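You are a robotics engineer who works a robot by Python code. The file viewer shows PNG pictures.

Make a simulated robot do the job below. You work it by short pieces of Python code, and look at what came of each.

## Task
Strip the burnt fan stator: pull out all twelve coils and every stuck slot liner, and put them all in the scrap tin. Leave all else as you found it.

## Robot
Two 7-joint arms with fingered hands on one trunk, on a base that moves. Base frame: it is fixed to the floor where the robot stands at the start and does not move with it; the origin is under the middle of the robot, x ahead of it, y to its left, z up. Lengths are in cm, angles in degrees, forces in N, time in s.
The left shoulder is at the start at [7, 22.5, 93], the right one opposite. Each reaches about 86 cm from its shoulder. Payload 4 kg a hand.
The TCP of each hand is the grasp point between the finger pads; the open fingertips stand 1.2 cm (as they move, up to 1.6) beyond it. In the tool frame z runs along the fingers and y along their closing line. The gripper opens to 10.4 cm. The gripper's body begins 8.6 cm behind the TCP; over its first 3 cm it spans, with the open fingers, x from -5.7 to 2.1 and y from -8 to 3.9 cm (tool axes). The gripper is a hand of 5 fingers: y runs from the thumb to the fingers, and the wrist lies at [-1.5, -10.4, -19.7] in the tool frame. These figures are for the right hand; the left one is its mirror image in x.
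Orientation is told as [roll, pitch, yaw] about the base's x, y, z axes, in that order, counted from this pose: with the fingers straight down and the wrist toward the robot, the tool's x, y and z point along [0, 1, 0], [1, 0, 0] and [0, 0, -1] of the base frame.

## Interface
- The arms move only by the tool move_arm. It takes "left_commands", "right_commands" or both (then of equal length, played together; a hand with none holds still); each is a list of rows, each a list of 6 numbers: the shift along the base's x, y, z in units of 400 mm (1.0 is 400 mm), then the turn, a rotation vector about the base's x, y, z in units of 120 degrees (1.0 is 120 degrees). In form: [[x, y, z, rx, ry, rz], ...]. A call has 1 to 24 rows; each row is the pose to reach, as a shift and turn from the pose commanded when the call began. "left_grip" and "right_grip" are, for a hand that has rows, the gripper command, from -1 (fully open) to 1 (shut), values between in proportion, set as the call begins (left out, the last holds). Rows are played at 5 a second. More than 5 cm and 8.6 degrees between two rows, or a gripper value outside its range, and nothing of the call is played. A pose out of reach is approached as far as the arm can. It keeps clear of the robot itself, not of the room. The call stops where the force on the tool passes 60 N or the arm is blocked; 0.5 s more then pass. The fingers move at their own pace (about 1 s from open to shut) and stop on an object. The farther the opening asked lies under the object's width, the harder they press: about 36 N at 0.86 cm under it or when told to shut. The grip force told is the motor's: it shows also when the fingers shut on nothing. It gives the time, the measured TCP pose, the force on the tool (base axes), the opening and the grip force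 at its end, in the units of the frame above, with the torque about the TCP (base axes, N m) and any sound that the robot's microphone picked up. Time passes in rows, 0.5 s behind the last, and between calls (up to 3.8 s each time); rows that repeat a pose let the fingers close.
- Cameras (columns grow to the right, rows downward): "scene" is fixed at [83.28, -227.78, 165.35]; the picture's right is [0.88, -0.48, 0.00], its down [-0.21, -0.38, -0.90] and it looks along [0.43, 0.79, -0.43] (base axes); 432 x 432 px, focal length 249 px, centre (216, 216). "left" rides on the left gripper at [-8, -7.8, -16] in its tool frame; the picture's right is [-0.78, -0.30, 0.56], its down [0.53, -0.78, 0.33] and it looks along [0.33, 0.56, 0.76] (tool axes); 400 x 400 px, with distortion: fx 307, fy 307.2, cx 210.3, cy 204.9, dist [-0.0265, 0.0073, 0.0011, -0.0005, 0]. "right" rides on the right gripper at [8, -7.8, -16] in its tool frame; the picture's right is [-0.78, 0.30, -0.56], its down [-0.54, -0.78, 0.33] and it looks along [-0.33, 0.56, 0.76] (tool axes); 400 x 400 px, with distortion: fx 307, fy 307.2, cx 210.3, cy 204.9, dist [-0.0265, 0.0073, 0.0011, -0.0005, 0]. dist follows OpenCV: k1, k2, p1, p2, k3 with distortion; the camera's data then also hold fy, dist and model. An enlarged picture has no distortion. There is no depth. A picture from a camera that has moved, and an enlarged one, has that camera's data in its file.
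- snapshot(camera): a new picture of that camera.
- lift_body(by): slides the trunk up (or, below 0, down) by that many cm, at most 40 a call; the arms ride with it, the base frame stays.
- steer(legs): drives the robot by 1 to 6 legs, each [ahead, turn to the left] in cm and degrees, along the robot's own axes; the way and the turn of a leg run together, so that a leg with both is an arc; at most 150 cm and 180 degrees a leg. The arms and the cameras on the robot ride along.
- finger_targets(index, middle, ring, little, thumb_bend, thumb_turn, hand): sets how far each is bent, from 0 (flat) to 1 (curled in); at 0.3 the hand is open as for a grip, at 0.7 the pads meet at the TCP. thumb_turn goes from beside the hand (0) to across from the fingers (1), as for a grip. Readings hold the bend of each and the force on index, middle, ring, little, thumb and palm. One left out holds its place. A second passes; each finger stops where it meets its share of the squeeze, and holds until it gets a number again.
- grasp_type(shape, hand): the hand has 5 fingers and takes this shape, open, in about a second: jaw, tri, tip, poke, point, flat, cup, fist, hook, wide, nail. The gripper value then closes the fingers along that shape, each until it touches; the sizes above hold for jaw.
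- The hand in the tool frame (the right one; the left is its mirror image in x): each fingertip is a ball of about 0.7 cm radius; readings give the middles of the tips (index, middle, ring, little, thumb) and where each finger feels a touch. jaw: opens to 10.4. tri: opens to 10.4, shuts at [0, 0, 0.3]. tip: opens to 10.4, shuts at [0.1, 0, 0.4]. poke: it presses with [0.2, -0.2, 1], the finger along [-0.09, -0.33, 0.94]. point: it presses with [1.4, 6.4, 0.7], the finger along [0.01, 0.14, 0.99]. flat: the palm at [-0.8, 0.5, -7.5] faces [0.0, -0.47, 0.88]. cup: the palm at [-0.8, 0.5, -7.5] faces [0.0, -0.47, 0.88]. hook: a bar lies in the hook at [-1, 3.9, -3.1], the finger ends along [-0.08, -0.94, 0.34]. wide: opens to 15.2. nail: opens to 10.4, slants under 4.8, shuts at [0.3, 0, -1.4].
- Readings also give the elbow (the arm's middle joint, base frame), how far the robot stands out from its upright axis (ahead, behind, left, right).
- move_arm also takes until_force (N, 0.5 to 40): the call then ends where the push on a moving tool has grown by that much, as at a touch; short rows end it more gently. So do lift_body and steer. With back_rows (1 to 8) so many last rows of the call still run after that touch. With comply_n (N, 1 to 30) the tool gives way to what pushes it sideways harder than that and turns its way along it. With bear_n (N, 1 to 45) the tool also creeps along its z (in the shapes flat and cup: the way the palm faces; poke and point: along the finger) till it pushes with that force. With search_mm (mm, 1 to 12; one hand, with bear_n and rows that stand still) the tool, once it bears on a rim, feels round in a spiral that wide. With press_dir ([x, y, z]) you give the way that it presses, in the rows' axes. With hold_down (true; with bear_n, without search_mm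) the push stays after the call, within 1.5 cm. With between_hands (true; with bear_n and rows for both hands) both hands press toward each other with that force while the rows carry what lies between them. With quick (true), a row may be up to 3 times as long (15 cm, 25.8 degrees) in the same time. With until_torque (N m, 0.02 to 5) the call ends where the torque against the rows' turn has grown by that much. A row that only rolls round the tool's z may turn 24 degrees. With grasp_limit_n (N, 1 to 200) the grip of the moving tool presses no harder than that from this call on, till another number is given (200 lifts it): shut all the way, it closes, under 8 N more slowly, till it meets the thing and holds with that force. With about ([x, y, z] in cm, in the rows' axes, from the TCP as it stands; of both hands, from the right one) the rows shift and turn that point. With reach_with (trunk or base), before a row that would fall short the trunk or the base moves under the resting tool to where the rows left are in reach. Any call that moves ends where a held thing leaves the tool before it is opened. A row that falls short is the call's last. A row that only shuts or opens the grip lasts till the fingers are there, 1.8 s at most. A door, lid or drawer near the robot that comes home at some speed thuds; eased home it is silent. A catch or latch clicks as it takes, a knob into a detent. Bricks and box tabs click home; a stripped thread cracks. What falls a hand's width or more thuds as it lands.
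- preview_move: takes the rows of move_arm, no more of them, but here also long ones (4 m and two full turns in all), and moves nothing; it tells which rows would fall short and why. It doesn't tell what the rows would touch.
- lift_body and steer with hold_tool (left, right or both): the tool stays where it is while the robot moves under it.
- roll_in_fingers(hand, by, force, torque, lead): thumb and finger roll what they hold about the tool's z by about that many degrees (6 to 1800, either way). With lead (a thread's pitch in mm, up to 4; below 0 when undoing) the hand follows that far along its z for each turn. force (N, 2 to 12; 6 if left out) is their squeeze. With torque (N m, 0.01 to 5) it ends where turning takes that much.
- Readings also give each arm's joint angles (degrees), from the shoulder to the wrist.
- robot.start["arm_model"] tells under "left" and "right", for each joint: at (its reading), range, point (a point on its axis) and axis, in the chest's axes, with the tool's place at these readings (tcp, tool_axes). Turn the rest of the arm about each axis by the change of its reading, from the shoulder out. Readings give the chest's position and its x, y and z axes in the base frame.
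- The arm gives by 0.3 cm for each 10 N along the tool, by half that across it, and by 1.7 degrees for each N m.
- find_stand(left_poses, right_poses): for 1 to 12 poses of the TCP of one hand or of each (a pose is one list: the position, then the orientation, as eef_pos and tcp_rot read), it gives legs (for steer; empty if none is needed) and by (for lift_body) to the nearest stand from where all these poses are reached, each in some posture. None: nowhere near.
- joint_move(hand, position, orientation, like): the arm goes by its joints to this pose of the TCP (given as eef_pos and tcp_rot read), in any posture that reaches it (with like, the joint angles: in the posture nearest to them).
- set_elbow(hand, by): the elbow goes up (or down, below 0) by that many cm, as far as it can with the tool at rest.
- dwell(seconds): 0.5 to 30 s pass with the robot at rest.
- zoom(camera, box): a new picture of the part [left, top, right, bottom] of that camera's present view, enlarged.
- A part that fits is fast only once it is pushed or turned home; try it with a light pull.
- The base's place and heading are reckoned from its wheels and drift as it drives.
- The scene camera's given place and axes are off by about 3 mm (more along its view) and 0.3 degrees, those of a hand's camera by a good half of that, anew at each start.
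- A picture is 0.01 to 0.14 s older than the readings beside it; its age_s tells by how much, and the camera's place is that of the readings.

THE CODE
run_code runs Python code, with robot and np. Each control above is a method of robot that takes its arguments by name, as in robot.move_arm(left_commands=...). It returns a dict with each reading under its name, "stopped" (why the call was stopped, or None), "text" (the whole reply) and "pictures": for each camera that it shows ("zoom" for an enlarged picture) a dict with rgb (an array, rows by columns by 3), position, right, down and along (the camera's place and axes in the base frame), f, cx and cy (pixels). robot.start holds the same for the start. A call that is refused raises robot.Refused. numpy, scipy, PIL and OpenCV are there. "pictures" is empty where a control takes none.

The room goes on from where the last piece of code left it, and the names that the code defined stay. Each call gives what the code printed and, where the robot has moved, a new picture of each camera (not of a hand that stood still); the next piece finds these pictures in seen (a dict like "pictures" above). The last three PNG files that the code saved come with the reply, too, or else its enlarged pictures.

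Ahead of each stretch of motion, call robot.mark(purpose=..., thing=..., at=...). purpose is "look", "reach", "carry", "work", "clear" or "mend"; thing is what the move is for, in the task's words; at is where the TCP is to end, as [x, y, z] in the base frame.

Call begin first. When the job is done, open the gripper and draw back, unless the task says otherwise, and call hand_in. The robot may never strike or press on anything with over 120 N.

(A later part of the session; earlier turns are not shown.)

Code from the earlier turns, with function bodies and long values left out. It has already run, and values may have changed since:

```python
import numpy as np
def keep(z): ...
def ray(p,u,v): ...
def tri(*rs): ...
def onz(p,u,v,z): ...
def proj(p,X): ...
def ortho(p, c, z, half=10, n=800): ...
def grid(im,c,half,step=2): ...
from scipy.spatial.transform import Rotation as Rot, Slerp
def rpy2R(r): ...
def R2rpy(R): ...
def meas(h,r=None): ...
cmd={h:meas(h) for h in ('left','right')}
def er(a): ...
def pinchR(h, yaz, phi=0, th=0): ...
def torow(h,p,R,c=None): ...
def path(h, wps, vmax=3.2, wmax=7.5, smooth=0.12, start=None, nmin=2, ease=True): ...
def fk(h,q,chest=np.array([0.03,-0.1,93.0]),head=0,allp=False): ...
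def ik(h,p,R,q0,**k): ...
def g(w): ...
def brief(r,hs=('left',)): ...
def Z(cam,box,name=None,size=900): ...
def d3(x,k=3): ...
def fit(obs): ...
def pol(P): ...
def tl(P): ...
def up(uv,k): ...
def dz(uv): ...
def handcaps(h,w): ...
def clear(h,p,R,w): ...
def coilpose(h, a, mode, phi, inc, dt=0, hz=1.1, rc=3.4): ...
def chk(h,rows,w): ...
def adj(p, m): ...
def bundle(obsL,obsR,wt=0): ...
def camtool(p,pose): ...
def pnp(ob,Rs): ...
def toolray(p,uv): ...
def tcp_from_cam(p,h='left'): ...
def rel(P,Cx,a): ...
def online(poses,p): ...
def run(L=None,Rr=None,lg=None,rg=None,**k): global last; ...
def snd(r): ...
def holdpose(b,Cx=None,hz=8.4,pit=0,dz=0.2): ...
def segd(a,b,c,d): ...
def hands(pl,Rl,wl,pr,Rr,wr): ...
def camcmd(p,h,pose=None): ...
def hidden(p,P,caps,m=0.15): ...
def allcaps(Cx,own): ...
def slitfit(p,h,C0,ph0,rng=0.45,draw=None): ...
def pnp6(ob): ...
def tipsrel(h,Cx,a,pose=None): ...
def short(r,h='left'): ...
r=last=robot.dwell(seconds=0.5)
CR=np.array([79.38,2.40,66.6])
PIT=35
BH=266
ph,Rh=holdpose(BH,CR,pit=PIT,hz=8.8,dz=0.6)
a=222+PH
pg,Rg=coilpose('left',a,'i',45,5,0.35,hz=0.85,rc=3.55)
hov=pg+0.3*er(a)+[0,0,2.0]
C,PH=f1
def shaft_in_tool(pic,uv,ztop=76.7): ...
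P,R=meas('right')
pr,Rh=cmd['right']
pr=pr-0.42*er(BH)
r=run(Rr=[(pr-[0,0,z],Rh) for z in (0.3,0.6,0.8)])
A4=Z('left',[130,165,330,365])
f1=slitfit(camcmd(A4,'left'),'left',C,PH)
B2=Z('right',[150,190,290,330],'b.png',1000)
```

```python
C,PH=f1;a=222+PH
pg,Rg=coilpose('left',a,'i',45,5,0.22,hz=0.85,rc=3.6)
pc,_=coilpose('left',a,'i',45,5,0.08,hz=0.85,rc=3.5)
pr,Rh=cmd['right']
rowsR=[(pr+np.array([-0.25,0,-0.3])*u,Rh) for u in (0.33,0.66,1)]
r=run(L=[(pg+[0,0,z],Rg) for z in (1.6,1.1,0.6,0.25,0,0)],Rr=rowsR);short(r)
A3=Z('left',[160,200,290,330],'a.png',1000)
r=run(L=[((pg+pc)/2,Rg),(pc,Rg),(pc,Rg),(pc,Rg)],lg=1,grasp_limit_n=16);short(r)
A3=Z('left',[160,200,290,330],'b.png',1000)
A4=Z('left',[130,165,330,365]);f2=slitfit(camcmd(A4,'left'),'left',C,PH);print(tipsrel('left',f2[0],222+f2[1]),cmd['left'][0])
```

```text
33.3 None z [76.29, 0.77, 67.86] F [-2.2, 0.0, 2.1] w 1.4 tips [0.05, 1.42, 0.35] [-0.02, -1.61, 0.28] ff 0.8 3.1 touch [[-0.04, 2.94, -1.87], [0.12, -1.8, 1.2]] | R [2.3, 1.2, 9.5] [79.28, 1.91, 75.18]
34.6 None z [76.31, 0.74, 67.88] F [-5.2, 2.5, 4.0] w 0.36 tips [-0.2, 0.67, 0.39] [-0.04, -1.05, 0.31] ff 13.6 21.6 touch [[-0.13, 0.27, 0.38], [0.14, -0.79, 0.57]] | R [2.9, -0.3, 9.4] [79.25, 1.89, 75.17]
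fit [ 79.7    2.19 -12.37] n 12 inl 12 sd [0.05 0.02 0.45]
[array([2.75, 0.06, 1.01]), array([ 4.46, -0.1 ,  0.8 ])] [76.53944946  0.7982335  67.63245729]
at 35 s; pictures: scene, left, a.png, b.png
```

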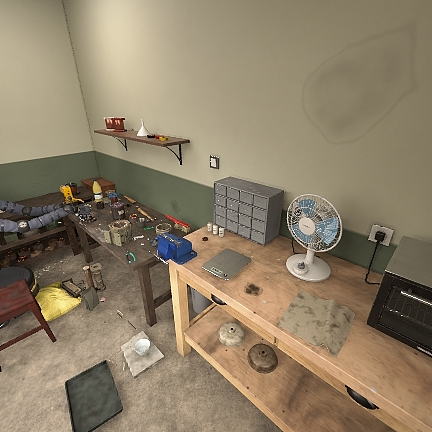

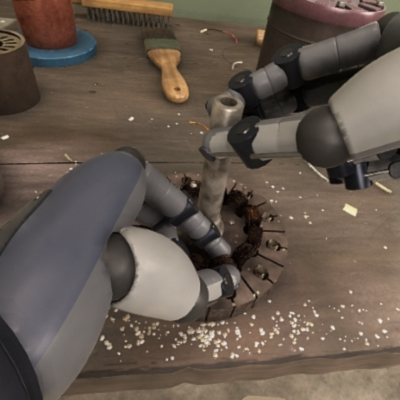

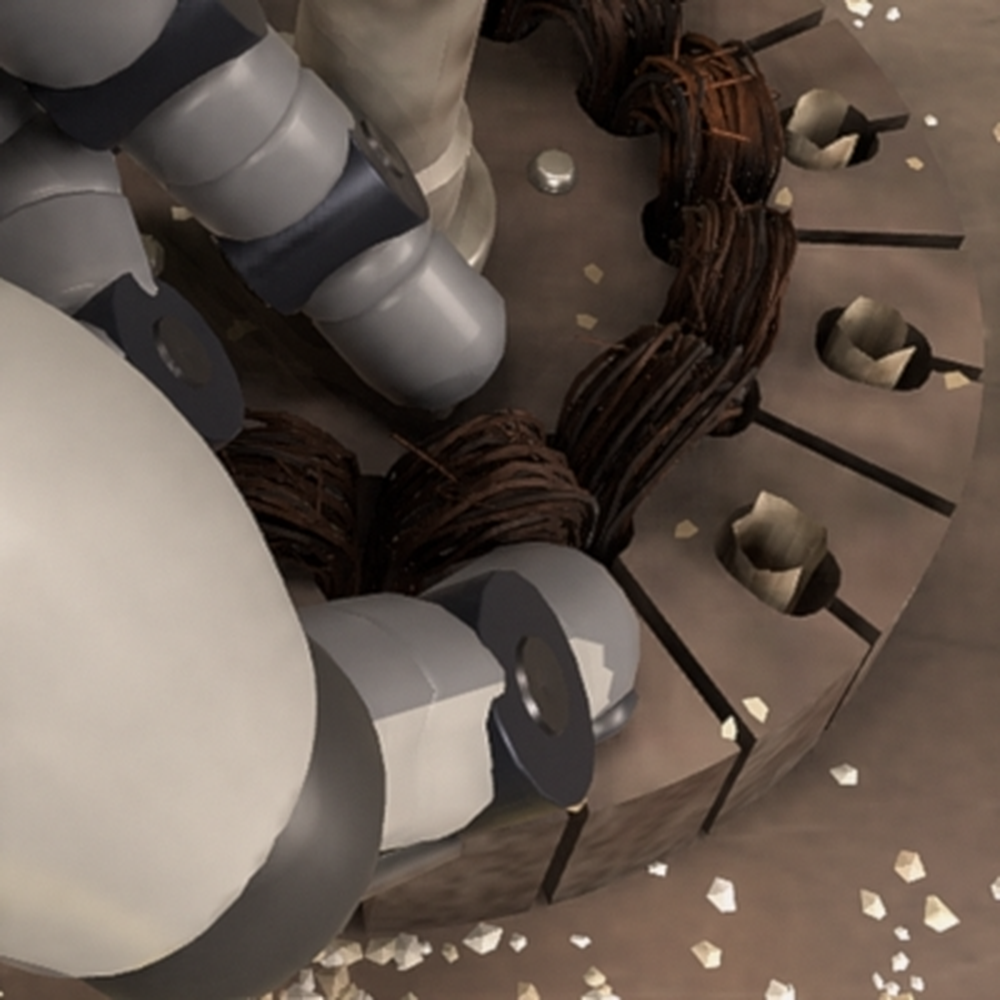

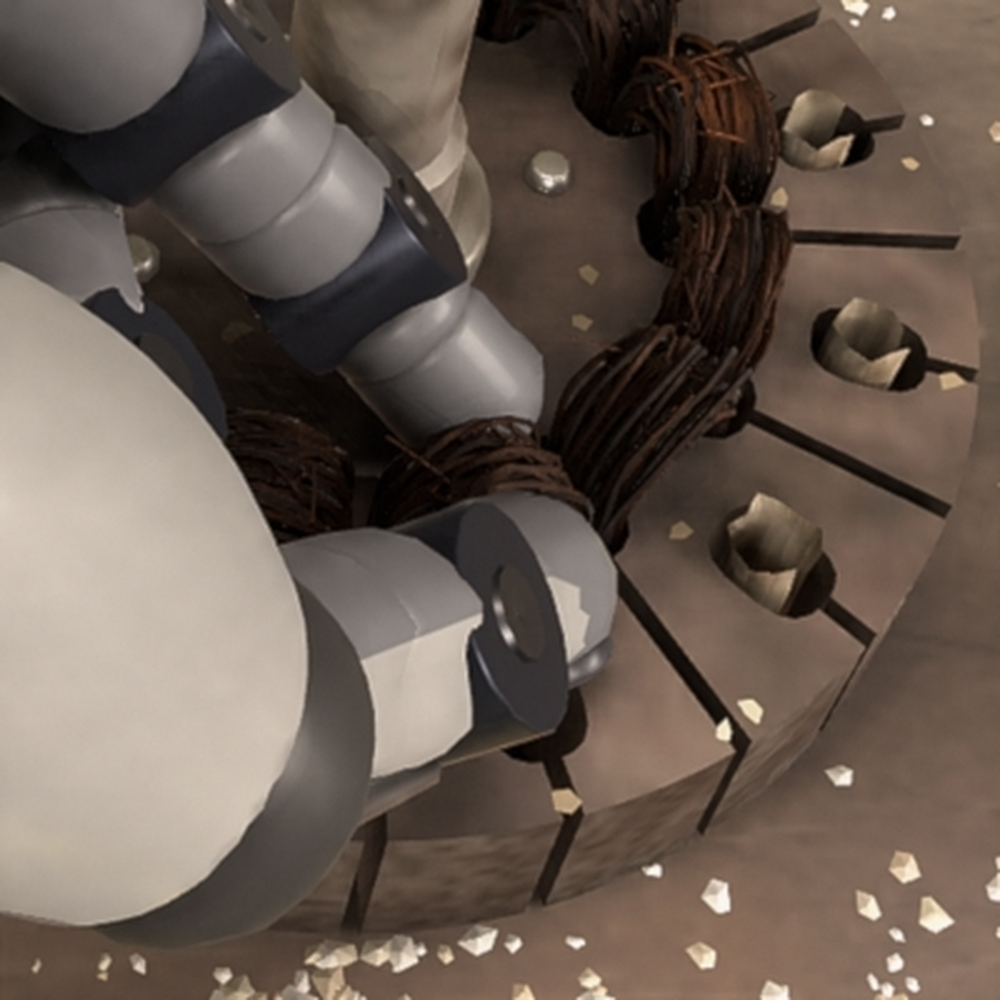

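```python
robot.mark(purpose='work',thing='pull out a coil',at=list(pc+[0,0,2.5]))
p0=pc+np.array([-0.2,0.08,0])
for z in (0.9,1.4,1.9):
    r=run(L=path('left',[(p0+[0,0,z],Rg)],vmax=0.4,ease=False));short(r)
    if r['stopped'] or r['left_grip_width']<0.15 or r['left_eef_pos'][2]>68.7:break
A3=Z('left',[160,200,290,330],'a.png',1000)
H3=Z('scene',[72,200,102,230],'c.png',864)
```

```text
35.7 None z [76.28, 0.68, 67.94] F [-2.3, 2.0, -11.9] w 0.3 tips [-0.22, 0.84, 0.38] [0.08, -1.07, 0.25] ff 14.0 14.8 touch [[-0.34, 0.3, 0.33], [0.11, -0.64, 0.44]] | R [-0.7, -0.9, 12.5] [79.3, 1.89, 75.15]
36.9 stopped in row 2 (left hand): the held thing left the tool; the comman z [76.48, 0.78, 69.43] F [0.1, -1.5, -0.5] w 0.04 tips [-0.21, 0.0, 0.19] [0.38, -0.66, 0.23] ff 0.1 0.1 touch [] | R [-0.5, 2.6, 2.3] [79.17, 2.04, 75.29]
at 37 s; pictures: scene, left, a.png, c.png
```

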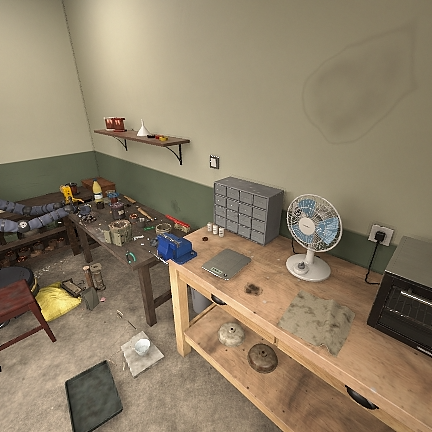

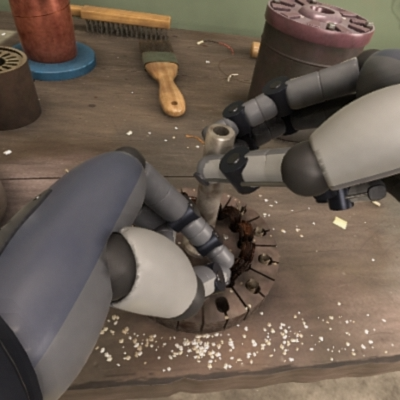

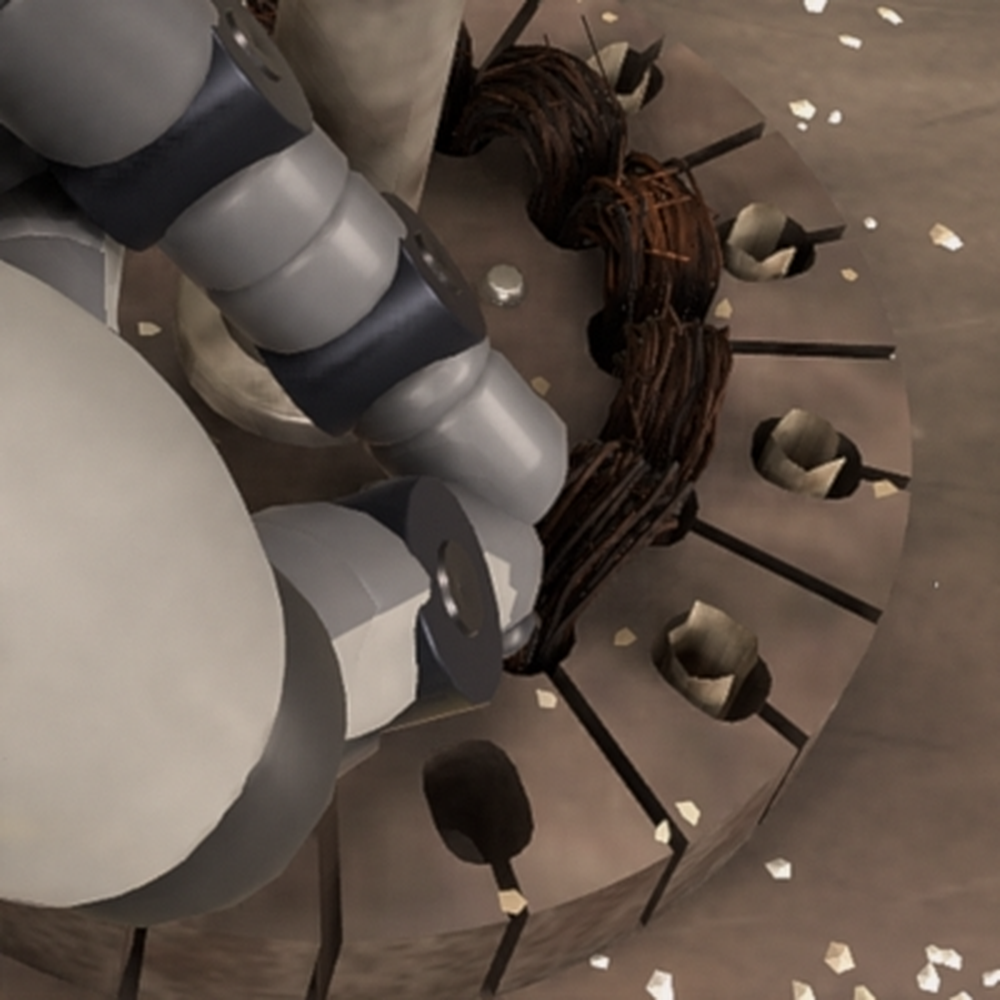

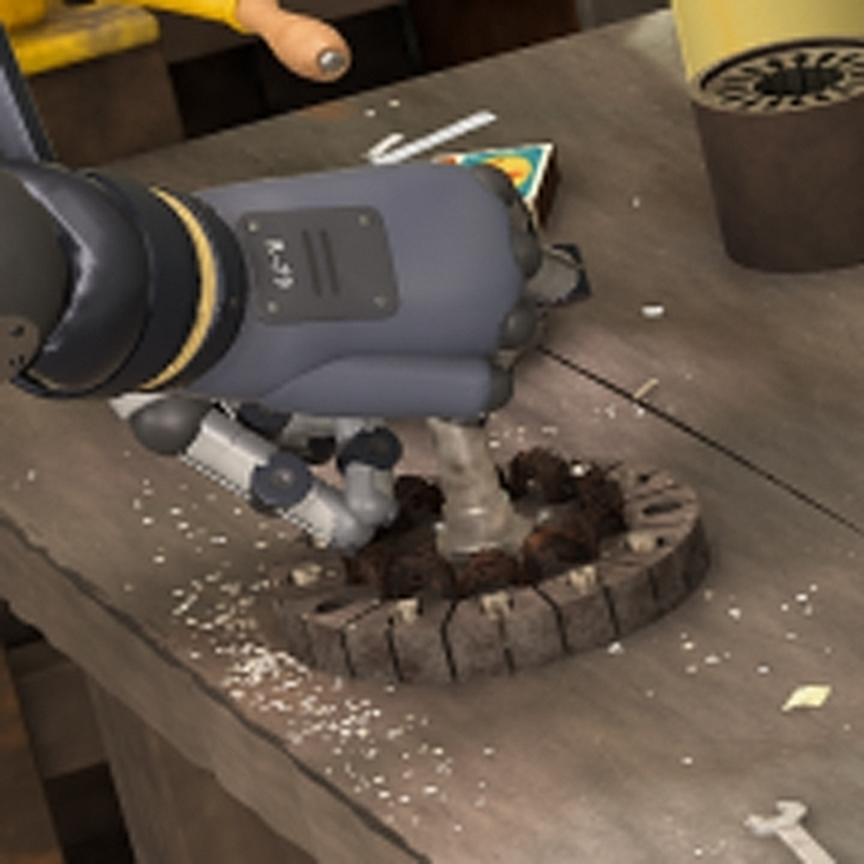

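```python
for h in ('left','right'): cmd[h]=meas(h)
A4=Z('left',[130,165,330,365]);f2=slitfit(camcmd(A4,'left'),'left',np.array([79.7,2.2,66.72]),PH);print(tcp_from_cam(A4)[0],cmd['left'][0])
C,PH=f2;a=222+PH
pg,Rg=coilpose('left',a,'i',45,-2,0.25,hz=0.62,rc=3.75)
pc,_=coilpose('left',a,'i',45,-2,0.08,hz=0.55,rc=3.62)
pr,Rh=cmd['right'];print(pg,pc,clear('left',pg,Rg,1.4)[0].round(2)[:4])
Rm=Slerp([0,1],Rot.from_matrix([cmd['left'][1],Rg]))(0.5).as_matrix()
robot.mark(purpose='mend',thing='grip the coil anew after the slip',at=list(pc))
rowsR=[(pr+np.array([-0.1,0.1,-1.2])*u,Rh) for u in (0.2,0.4,0.6,0.8,1)]
r=run(L=[(pg+[0,0,1.8],Rm)]+[(pg+[0,0,z],Rg) for z in (1.5,1.0,0.55,0.2,0,0)],Rr=rowsR,lg=g(1.4),grasp_limit_n=24);brief(r,('left','right'));print(r.get('left_touch'))
A3=Z('left',[160,200,290,330],'a.png',1000)
A4=Z('left',[130,165,330,365]);f2=slitfit(camcmd(A4,'left'),'left',C,PH);print(tipsrel('left',f2[0],222+f2[1]),cmd['left'][0])
```

```text
fit [ 79.5    2.27 -12.44] n 12 inl 12 sd [0.05 0.02 0.45]
[76.53444446  0.73807165 69.55320853] [76.48  0.78 69.43]
[76.00650755  0.84621207 67.57320309] [76.20345439  0.76247473 67.50320309] [0.61 0.27 0.22 0.91]
t 38.8 stopped None
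left [75.9, 0.84, 67.85] [-45.2, 1.7, 29.2] F [0.4, 1.4, 4.6] T [0.02, -0.06, 0.03] w 1.45 gf 0.1
  tips [[-0.06, 1.38, 0.49], [0.87, -0.41, -4.73], [2.52, -0.77, -5.59], [3.58, -0.79, -6.15], [0.0, -1.49, 0.29]] bend [0.65, 0.93, 0.95, 0.97, 0.65, 1.0] ff [4.0, 0.0, 0.1, 0.0, 0.1, 0.0] q [54.1, 8.1, -43.7, 65.8, 18.6, -53.5, 86.1]
right [79.33, 1.7, 74.76] [55.8, -1.1, -4.2] F [-1.4, -1.6, 13.1] T [0.02, 0.02, 0.05] w 0.63 gf 24.3
  tips [[1.14, 1.19, 0.4], [-1.08, 1.16, 0.37], [-2.52, -0.36, -6.54], [-3.65, -0.48, -7.09], [0.44, -1.02, 0.32]] bend [0.66, 0.68, 1.0, 1.0, 0.67, 1.0] ff [14.8, 11.0, 0.0, 0.0, 26.7, 0.1] q [67.7, 4.8, -40.7, 38.7, -107.8, 40.2, -149.9]
[[0.35, 1.39, 1.09], None, None, None, None]
fit [ 79.25   2.26 -11.79] n 9 inl 9 sd [0.02 0.03 0.19]
[array([ 2.15, -0.01,  0.5 ]), array([ 5.01, -0.23,  0.7 ])] [76.00650755  0.84621207 67.57320309]
at 39 s; pictures: scene, right, left, a.png
```

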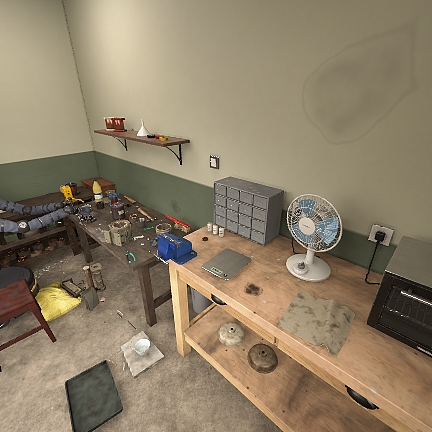

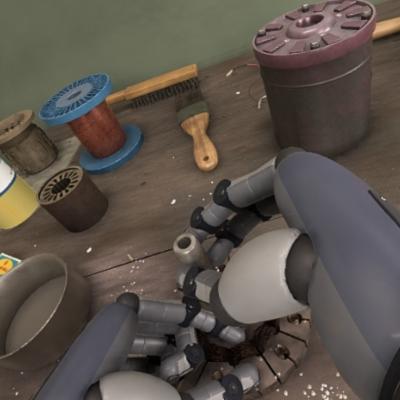

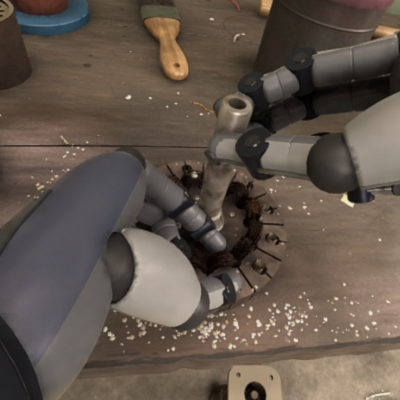

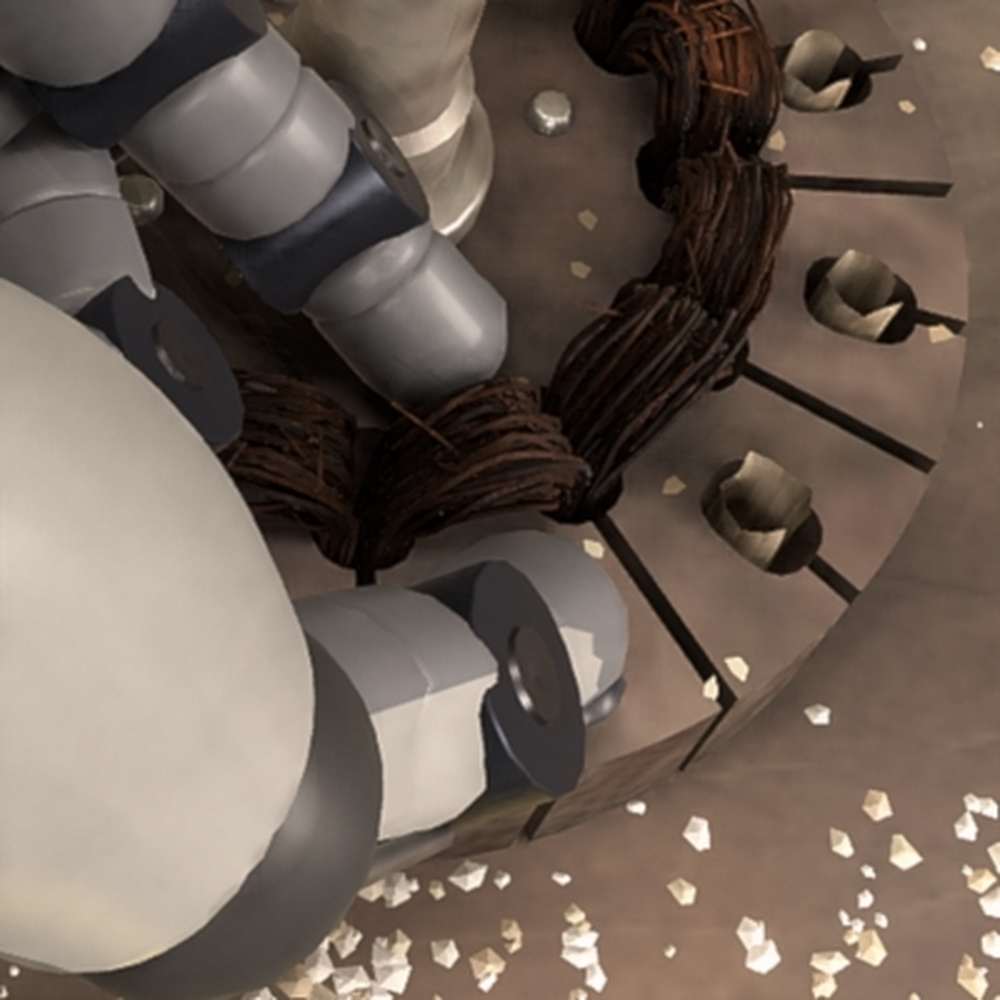

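```python
pc,Rg=coilpose('left',a,'i',45,1.5,0.1,hz=0.55,rc=3.62)
r=run(L=[((pg+pc)/2,Rg),(pc,Rg),(pc,Rg),(pc,Rg),(pc,Rg),(pc,Rg)],lg=1,grasp_limit_n=26);short(r)
A3=Z('left',[160,200,290,330],'b.png',1000)
robot.mark(purpose='work',thing='pull out a coil',at=list(pc+[0,0,2.5]))
F=np.array(r['left_wrist_force']);p0=pc+np.r_[np.clip(F[:2]/18,-.3,.3),0]
if r['left_grip_width']>0.05:
  for z in (0.9,1.2,1.5,1.8,2.1):
    r=run(L=path('left',[(p0+[0,0,z],Rg)],vmax=0.4,ease=False,nmin=1));short(r)
    if r['stopped'] or r['left_finger forces'][0]<3 or r['left_eef_pos'][2]>68.7:break
A3=Z('left',[160,200,290,330],'a.png',1000)
H3=Z('scene',[72,200,102,230],'c.png',864)
```

```text
40.5 None z [76.2, 0.91, 67.72] F [0.0, 0.9, 2.8] w 0.54 tips [-0.2, 0.93, 0.29] [-0.03, -0.94, 0.21] ff 25.9 22.9 touch [[-0.03, 0.57, 0.37], [-0.09, -0.39, 0.32]] | R [-0.8, 0.0, 14.1] [79.28, 2.04, 74.94]
41.6 None z [76.0, 0.75, 67.88] F [0.3, -0.6, -11.9] w 0.54 tips [-0.12, 0.97, 0.45] [0.07, -0.87, 0.18] ff 19.4 19.5 touch [[-0.07, 0.44, 0.23], [0.08, -0.36, 0.2]] | R [-0.7, 1.0, 15.6] [79.39, 1.95, 74.85]
42.3 None z [76.2, 0.78, 68.14] F [-1.8, 0.1, -18.5] w 0.46 tips [-0.12, 0.97, 0.45] [0.1, -0.86, 0.26] ff 19.6 21.9 touch [[-0.14, 0.45, 0.29], [0.16, -0.4, 0.18]] | R [0.0, -0.2, 15.6] [79.41, 1.97, 74.84]
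43.4 stopped in row 1 (left hand): the held thing left the tool; the comman z [76.29, 0.76, 69.69] F [0.2, 0.6, 0.5] w 0.0 tips [-0.07, 0.47, 0.38] [0.21, -0.68, 0.27] ff 0.1 0.0 touch [] | R [5.0, -1.2, -0.8] [79.8, 1.3, 73.95]
at 43 s; pictures: scene, right, left, b.png, a.png, c.png
```

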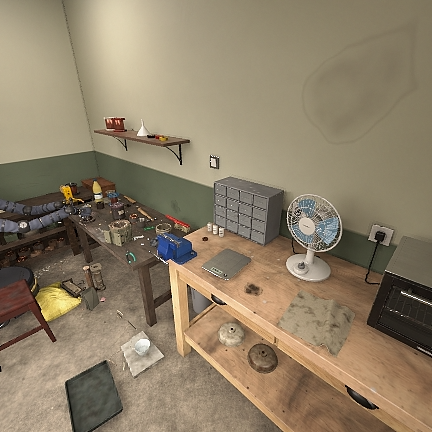

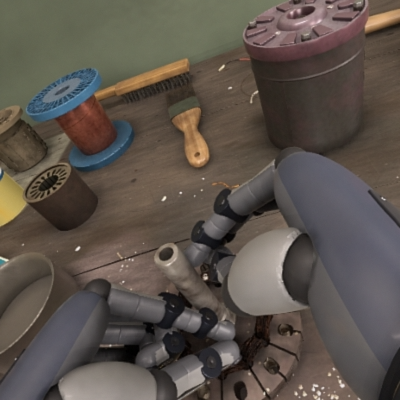

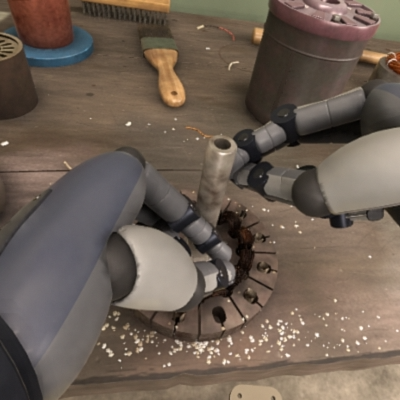

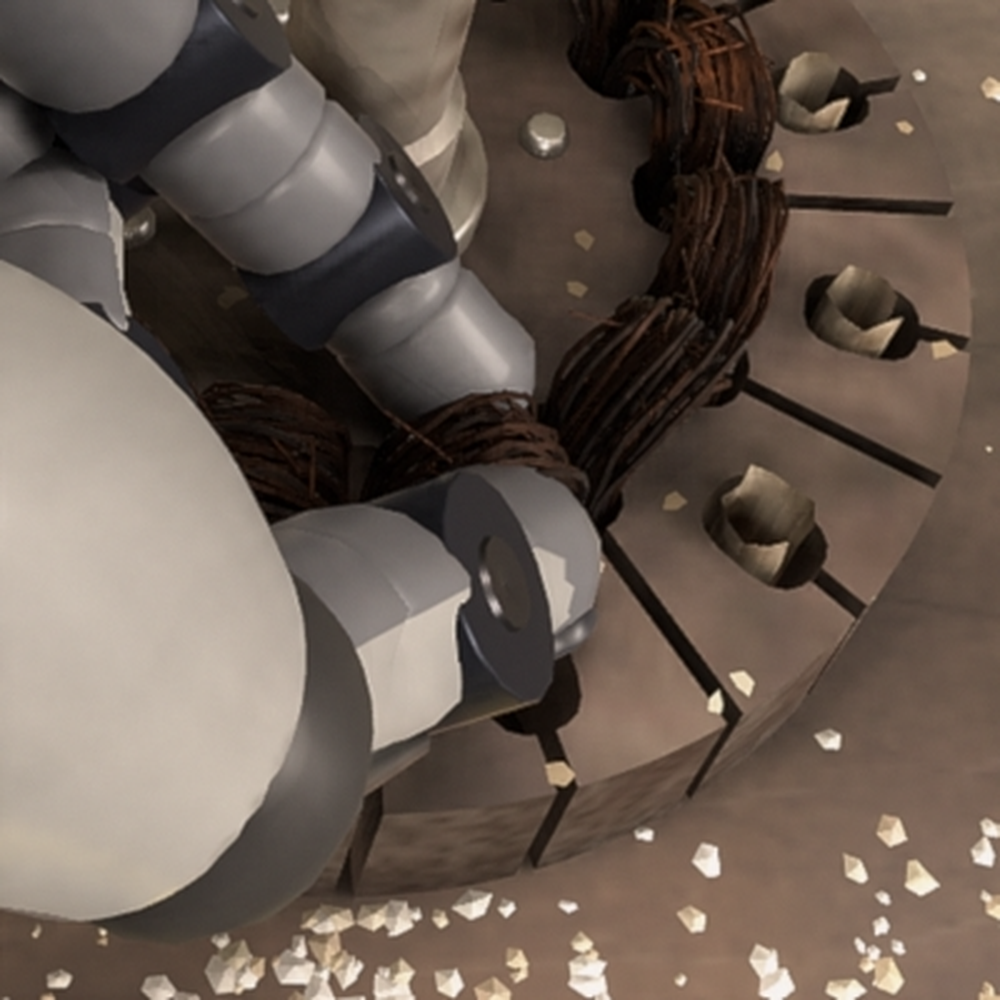

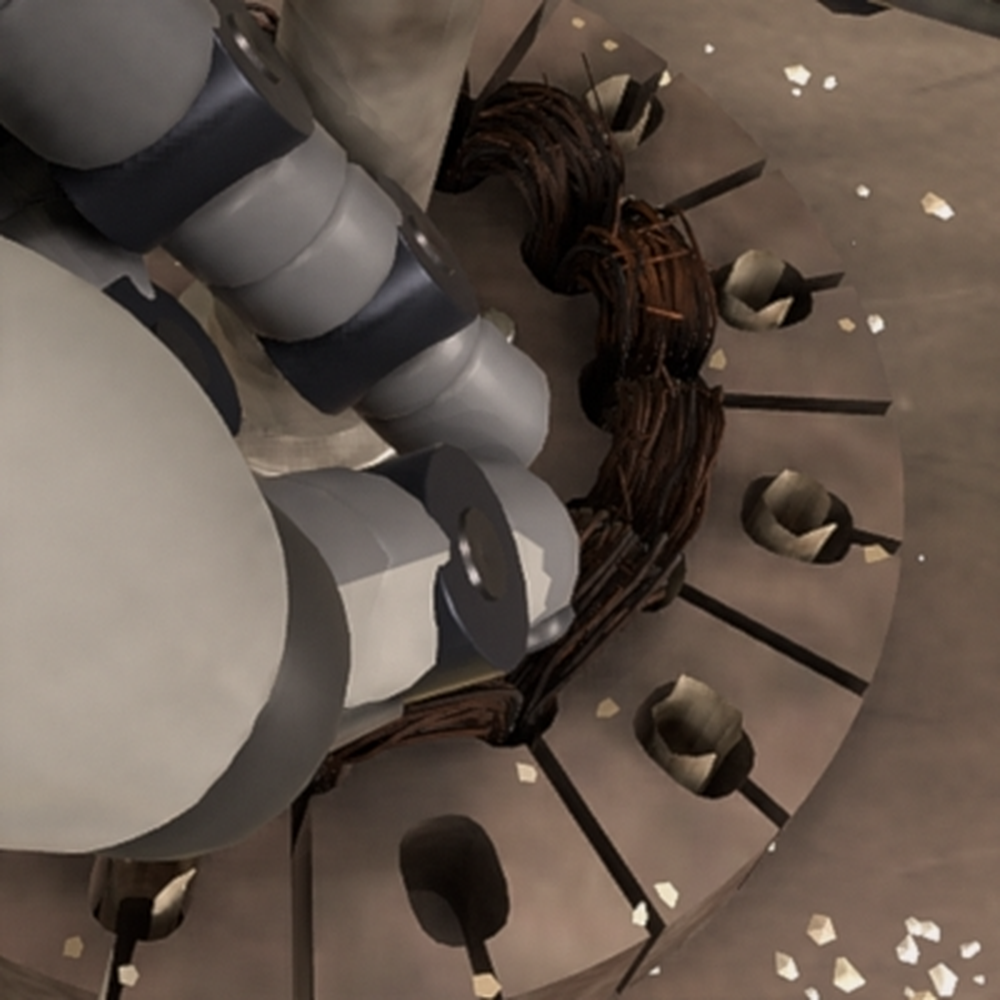

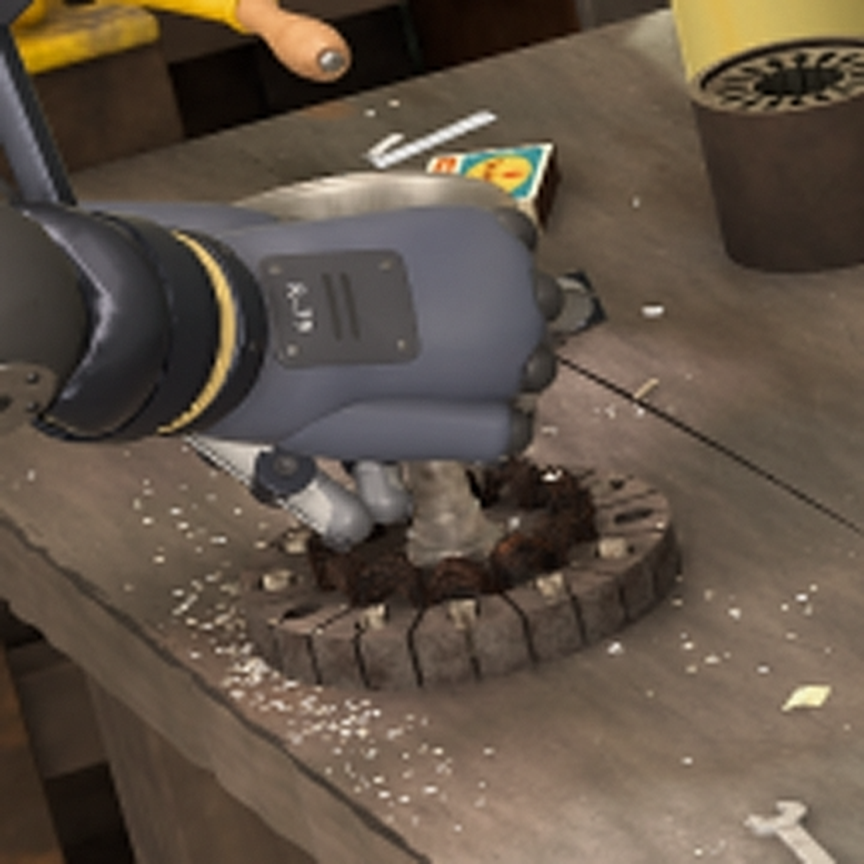

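```python
for h in ('left','right'): cmd[h]=meas(h)
brief(last,('left','right'));print(last.get('right_touch'))
A4=Z('left',[120,175,320,375])
for d in ((-0.6,0),(-0.9,-0.3),(-1.2,0.2)):
    f2=slitfit(camcmd(A4,'left'),'left',np.array([79.5+d[0],2.27+d[1],66.72]),PH,rng=0.6,draw='a.png')
    if f2 is not None:break
def pokepose(b,Cx,th=35,phi=8,up_=0):
    R=pinchR('right',b-180,phi,th);ball=np.array([0.2,-0.2,1])-0.7*np.array([-0.09,-0.33,0.94])
    return Cx+[0,0,10+0.7+up_]-R@ball,R
Cx=f2[0];q0=np.array(last['right_joint angles'])
for th,phi in ((25,8),(35,8),(35,18),(45,10)):
    for b in (220,228,235,242):
        p,R=pokepose(b,Cx,th,phi);q=q0
        for pp,RR in path('right',[(p,R)],vmax=8,wmax=20): q,e=ik('right',pp,RR,q)
        pts=fk('right',q,allp=True)[2];d=pts[5]-Cx
        print(th,phi,b,q.round(),round(e,2),'reach',round(np.linalg.norm(pts[5]-pts[1]),1),'az',round(np.degrees(np.arctan2(d[1],d[0]))%360),'fing',round(np.degrees(np.arccos(-(R@[-0.09,-0.33,0.94])[2]))),[tuple(map(float,hands(*coilpose('left',a_,'i',45,1,0.1,hz=0.8+dz_,rc=3.6),1.0,p,R,0))) for a_,dz_ in ((210,0),(210,2.5),(195,2.5))])
```

```text
t 43.4 stopped stopped in row 1 (left hand): the held thing left the tool; the commanded pose is now the measured one
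left [76.29, 0.76, 69.69] [-45.4, -1.9, 29.5] F [0.2, 0.6, 0.5] T [0.0, 0.0, 0.03] w 0.0 gf 20.3
  tips [[-0.07, 0.47, 0.38], [0.93, -0.4, -4.64], [2.47, -0.73, -5.61], [3.65, -0.98, -6.17], [0.21, -0.68, 0.27]] bend [0.69, 0.93, 0.95, 0.96, 0.7, 1.0] ff [0.1, 0.1, 0.1, 0.0, 0.0, 0.1] q [54.4, 8.2, -43.7, 68.2, 15.0, -54.0, 87.0]
right [79.8, 1.3, 73.95] [55.4, -0.6, -4.7] F [5.0, -1.2, -0.8] T [-0.01, 0.02, -0.04] w 0.19 gf 23.4
  tips [[0.72, -0.08, 0.06], [-0.44, 1.01, 0.41], [-2.52, -0.36, -6.54], [-3.65, -0.48, -7.09], [-0.89, 0.77, -0.35]] bend [0.73, 0.67, 1.0, 1.0, 0.75, 1.0] ff [4.6, 0.0, 0.1, 0.0, 0.0, 0.0] q [67.8, 4.8, -40.9, 37.8, -108.1, 40.1, -149.9]
[[0.84, -0.39, 0.23], None, None, None, None]
fit [ 78.64   2.16 -13.29] n 12 inl 12 sd [0.05 0.02 0.45]
25 8 220 [  90.   15.  -95.   55.  -90.   21. -171.] 2.98 reach 58.6 az 222 fing 6 [(2.7, 22.0, 22.0), (1.3, 22.0, 22.0), (3.2, 3.0, 0.0)]
25 8 228 [  91.   16.  -99.   59.  -90.   19. -171.] 5.34 reach 57.7 az 221 fing 6 [(4.0, 22.0, 22.0), (2.8, 22.0, 22.0), (3.1, 3.0, 0.0)]
25 8 235 [  93.   17. -102.   61.  -90.   16. -171.] 7.41 reach 57.1 az 219 fing 6 [(4.2, 20.0, 1.0), (3.0, 3.0, 1.0), (3.1, 3.0, 0.0)]
25 8 242 [  94.   18. -106.   64.  -90.   12. -171.] 9.47 reach 56.4 az 218 fing 6 [(4.2, 20.0, 0.0), (3.0, 3.0, 0.0), (3.0, 3.0, 0.0)]
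35 8 220 [  89.   18.  -99.   59.  -90.    8. -171.] 2.39 reach 57.7 az 224 fing 16 [(2.9, 22.0, 22.0), (2.5, 22.0, 22.0), (3.1, 3.0, 5.0)]
35 8 228 [  90.   19. -102.   62.  -90.    5. -171.] 4.83 reach 57.1 az 223 fing 16 [(4.1, 20.0, 5.0), (2.9, 3.0, 4.0), (3.1, 3.0, 5.0)]
35 8 235 [  92.   19. -105.   64.  -90.    2. -171.] 6.95 reach 56.5 az 222 fing 16 [(4.1, 20.0, 5.0), (2.9, 3.0, 5.0), (3.1, 3.0, 5.0)]
35 8 242 [  88.   -3. -144.    7. -142.  -57.  -83.] 1.81 reach 64.1 az 248 fing 16 [(4.2, 20.0, 1.0), (2.9, 3.0, 5.0), (3.1, 3.0, 0.0)]
35 18 220 [  84.   19.  -91.   60.  -90.   11. -171.] 4.82 reach 57.3 az 224 fing 19 [(4.0, 20.0, 5.0), (2.8, 3.0, 5.0), (3.0, 3.0, 5.0)]
35 18 228 [  86.   20.  -94.   63.  -90.    9. -171.] 7.31 reach 56.7 az 223 fing 19 [(4.1, 20.0, 4.0), (2.8, 3.0, 5.0), (3.1, 3.0, 5.0)]
35 18 235 [  87.   21.  -96.   65.  -90.    8. -171.] 9.49 reach 56.2 az 222 fing 19 [(4.1, 20.0, 5.0), (2.9, 3.0, 4.0), (3.1, 3.0, 0.0)]
35 18 242 [  88.   21.  -99.   67.  -90.    6. -171.] 11.67 reach 55.7 az 220 fing 19 [(4.2, 20.0, 0.0), (2.9, 3.0, 5.0), (3.0, 3.0, 1.0)]
45 10 220 [  95.   12. -128.   49. -113.  -24. -125.] 0.0 reach 59.9 az 234 fing 26 [(4.0, 20.0, 4.0), (2.7, 3.0, 5.0), (3.0, 3.0, 5.0)]
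45 10 228 [  93.    8. -132.   35. -129.  -37. -106.] 0.0 reach 62.3 az 242 fing 26 [(4.0, 20.0, 5.0), (2.8, 3.0, 4.0), (3.0, 3.0, 5.0)]
45 10 235 [  84.   -2. -135.    7. -137.  -55.  -91.] 0.31 reach 64.1 az 248 fing 26 [(4.1, 20.0, 4.0), (2.8, 3.0, 5.0), (3.0, 3.0, 5.0)]
45 10 242 [  84.   -1. -133.    7. -141.  -59.  -92.] 2.01 reach 64.1 az 248 fing 26 [(4.1, 20.0, 5.0), (2.8, 3.0, 5.0), (3.0, 3.0, 5.0)]
at 43 s; pictures: a.png
```

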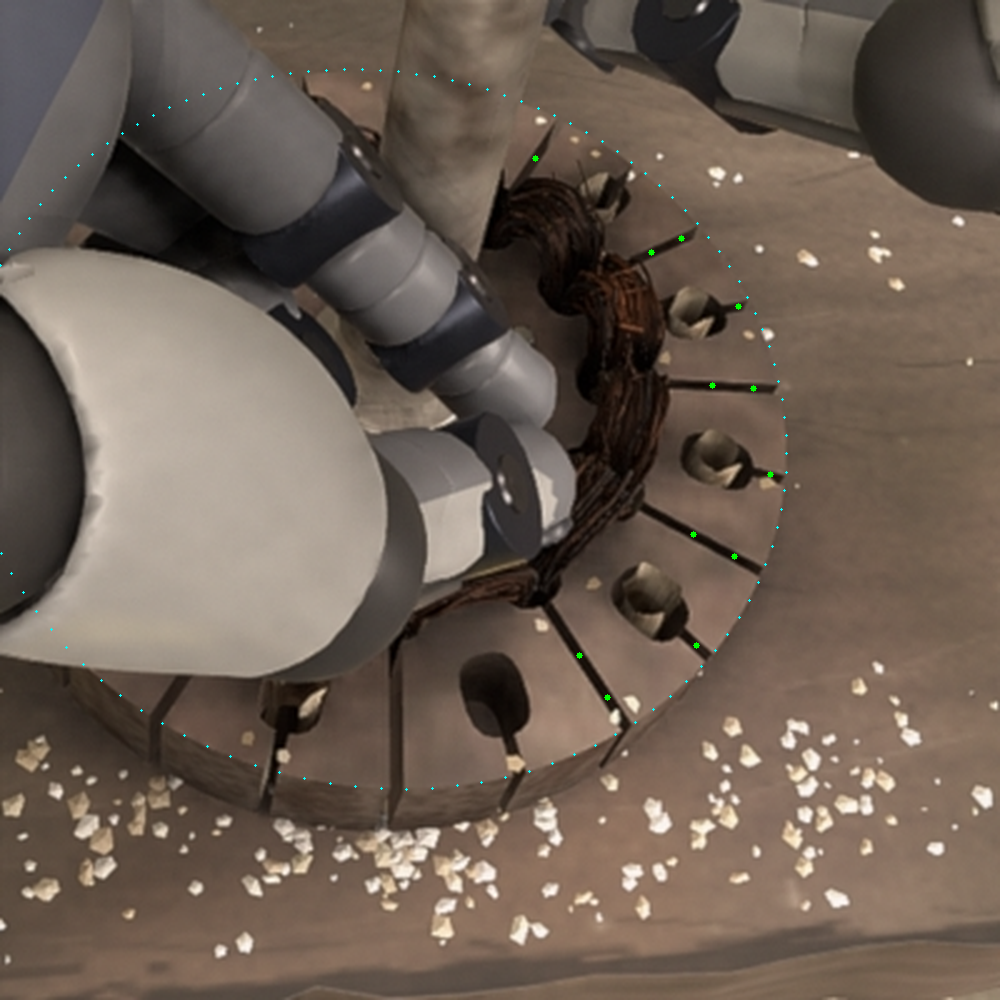

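```python
C,PH=f2
qf=np.array([68,5,-41,40,70,-42,20.])
for th,phi in ((20,0),(25,5),(30,5)):
    for b in (222,228,234):
        p,R=pokepose(b,C,th,phi);q,e=ik('right',p,R,qf);pts=fk('right',q,allp=True)[2];d=pts[5]-C
        print(th,phi,b,q.round(),round(e,2),'reach',round(np.linalg.norm(pts[5]-pts[1]),1),'az',round(np.degrees(np.arctan2(d[1],d[0]))%360),'fing',round(np.degrees(np.arccos(-(R@[-0.09,-0.33,0.94])[2]))),[tuple(map(float,hands(*coilpose('left',a_,'i',45,1,0.1,hz=0.8+dz_,rc=3.6),1.0,p,R,0))) for a_,dz_ in ((209,0),(209,2.5),(195,2.5))])
q=qf
for b in (266,250,235,220,205,200):
    q,e=ik('right',*holdpose(b,C,pit=35),q);print('grip',b,q.round(),round(e,2))
pp,Rp=pokepose(230,C,27,5)
print(robot.preview_move(right_commands=[torow('right',pp+[0,0,3],Rp)])['text'])
pa=cmd['right'][0]+[0,-5,6];qa,e=ik('right',pa,cmd['right'][1],q0);qb,e2=ik('right',pp+[0,0,5],Rp,qf);print(qa.round(),qb.round())
for u in np.linspace(0,1,9):
    P,R=fk('right',qa+u*(qb-qa));print(P.round(1),hands(*cmd['left'],1,P,R,3)[0],clear('right',P,R,3)[0].min().round(1))
```

```text
20 0 222 [ 77.   3. -50.  39.  68. -48. -20.] 0.0 reach 61.6 az 228 fing 5 [(1.5, 22.0, 22.0), (-0.3, 22.0, 22.0), (2.3, 22.0, 22.0)]
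20 0 228 [ 79.   0. -45.  31.  74. -51. -34.] 0.0 reach 62.8 az 234 fing 5 [(2.3, 22.0, 22.0), (0.8, 22.0, 22.0), (3.4, 3.0, 0.0)]
20 0 234 [ 84.  -5. -37.  14.  78. -54. -53.] 0.01 reach 64.0 az 240 fing 5 [(3.4, 22.0, 22.0), (1.9, 22.0, 22.0), (3.4, 3.0, 0.0)]
25 5 222 [ 74.   4. -45.  40.  73. -46. -26.] 0.0 reach 61.6 az 233 fing 6 [(2.3, 22.0, 22.0), (0.9, 22.0, 22.0), (3.3, 3.0, 5.0)]
25 5 228 [ 77.   0. -38.  29.  79. -51. -42.] 0.0 reach 63.0 az 239 fing 6 [(3.4, 22.0, 22.0), (2.1, 22.0, 22.0), (3.3, 3.0, 5.0)]
25 5 234 [ 85.  -6. -30.   8.  83. -55. -61.] 0.26 reach 64.1 az 244 fing 6 [(4.5, 22.0, 22.0), (3.3, 3.0, 4.0), (3.4, 3.0, 0.0)]
30 5 222 [ 71.   6. -44.  45.  75. -42. -27.] 0.0 reach 60.7 az 232 fing 11 [(2.3, 22.0, 22.0), (1.4, 22.0, 22.0), (3.2, 3.0, 5.0)]
30 5 228 [ 73.   3. -37.  36.  81. -48. -43.] 0.0 reach 62.2 az 238 fing 11 [(3.4, 22.0, 22.0), (2.6, 22.0, 22.0), (3.3, 3.0, 5.0)]
30 5 234 [ 79.  -2. -29.  19.  85. -54. -60.] 0.01 reach 63.8 az 244 fing 11 [(4.6, 20.0, 4.0), (3.2, 3.0, 5.0), (3.3, 3.0, 5.0)]
grip 266 [ 67.   5. -40.  43.  68. -43.  35.] 0.0
grip 250 [ 59.   5. -37.  59.  33. -45.  70.] 0.0
grip 235 [ 56.   0. -35.  64.   7. -53.  93.] 0.0
grip 220 [ 55.  -5. -37.  63. -12. -62. 110.] 0.0
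grip 205 [ 59. -12. -39.  54. -24. -72. 126.] 0.0
grip 200 [ 61. -15. -39.  49. -27. -75. 131.] 0.0
right hand would fall short: row 1 (row 1: joint 7 at its end (1 is at the shoulder); short by 4.7 cm and 47.0 degrees; another posture of the arm reaches the last pose; with reach_with the robot looks for a place from which the rows are in reach)
right fingertips at the last pose, as now bent (base frame): [[78.0, 2.6, 81.0], [79.6, 2.7, 81.1], [78.8, -2.3, 86.5], [79.6, -3.3, 86.8], [79.5, 1.9, 81.6]]
[  71.   11.  -39.   43. -107.   47. -148.] [ 81.   0. -36.  28.  80. -54. -43.]
[79.8 -3.7 79.9] 8.3 4.8
[81.5 -1.3 90. ] 9.6 10.5
[84.1 -4.1 98.2] 12.6 14.8
[ 87.4 -10.  101.5] 13.8 17.9
[ 90.3 -15.3  99.2] 13.8 20.3
[ 91.5 -16.9  93. ] 13.4 18.2
[ 90.1 -13.6  86. ] 10.2 14.4
[85.6 -6.4 81.8] 4.8 10.5
[78.8  1.8 82.7] 5.8 4.0
at 43 s; pictures: scene
```

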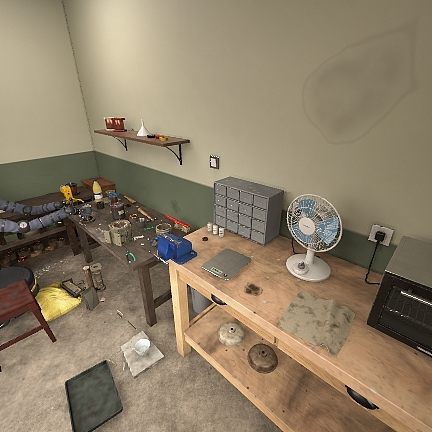

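```python
robot.mark(purpose='mend',thing='hold the stator down by a finger on its shaft',at=list(pokepose(228,C,29,5)[0]))
a=222+PH
pg,Rg=coilpose('left',a,'i',45,1.5,0.25,hz=0.62,rc=3.75)
pr,Rh=cmd['right']
r=run(L=path('left',[(pg+0.3*er(a)+[0,0,2.0],Rg)],vmax=0.5),Rr=path('right',[(pr+[0.7,-1.2,0.6],Rh),(pr+[0.3,-5,6],Rh)],vmax=2.2));short(r)
last=robot.grasp_type(shape='poke',hand='right')
pp,Rp=pokepose(228,C,29,5)
qb,e2=ik('right',pp+[0,0,4.5],Rp,qf)
r=last=robot.joint_move(hand='right',position=list(pp+[0,0,4.5]),orientation=list(R2rpy(Rp)),like=list(qb));cmd['right']=(pp+[0,0,4.5],Rp);brief(r,('left','right'));print(cmd['right'][0],R2rpy(Rp),r['text'][-400:])
A6=Z('left',[150,20,350,220],'a.png',1000);B2=Z('right',[100,170,300,370],'b.png',1000)
```

```text
45.1 None z [74.87, 0.73, 69.44] F [0.7, 0.5, -0.6] w 0.0 tips [-0.47, -1.2, -0.33] [0.55, 0.88, -0.34] ff 0.0 0.1 touch [] | R [0.1, 0.2, -1.1] [79.82, -3.45, 80.36]
t 51.4 stopped None
left [74.91, 0.68, 69.42] [-44.9, -1.5, 29.0] F [-0.1, 0.6, -0.4] T [0.01, 0.03, -0.03] w 0.0 gf 26.9
  tips [[-0.47, -1.2, -0.33], [0.9, -0.01, -5.5], [2.45, -0.41, -6.5], [3.72, -0.57, -7.12], [0.55, 0.88, -0.34]] bend [0.76, 0.98, 1.0, 1.0, 0.74, 1.0] ff [0.0, 0.0, 0.0, 0.0, 0.1, 0.1] q [52.9, 9.3, -43.7, 72.2, 15.1, -56.5, 87.1]
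right [78.71, 1.75, 82.16] [5.0, -29.0, 47.8] F [1.1, 0.8, 0.2] T [-0.01, 0.02, 0.0] w 0.0 gf 0.1
  tips [[0.23, 0.1, 0.32], [-0.9, -0.37, -4.68], [-2.46, -0.62, -5.53], [-3.68, -0.83, -6.33], [0.62, -0.29, -4.14]] bend [0.71, 0.93, 0.95, 0.96, 1.0, 1.0] ff [0.1, 0.0, 0.0, 0.1, 0.0, 0.0] q [77.4, 2.2, -35.9, 35.3, 77.2, -51.5, -37.9]
[78.73881942  1.83262658 82.1829046 ] [  5. -29.  48.] 37, -4.68], [-2.46, -0.62, -5.53], [-3.68, -0.83, -6.33], [0.62, -0.29, -4.14]]
right_joint angles: [77.4, 2.2, -35.9, 35.3, 77.2, -51.5, -37.9]
right_elbow: [39.89, -22.61, 87.29]
trunk travel left (down, up): [-42.5, 51.5]
robot x, y, heading: [0.25, 0.02, 0.0]
stands out: [83.3, 27.0, 34.3, 30.8]
chest position: [-0.06, 0.02, 92.8]
chest axes: [[1.0, 0.0, 0.0], [0.0, 1.0, 0.0], [0.0, 0.0, 1.0]]
at 51 s; pictures: scene, right, left, a.png, b.png
```

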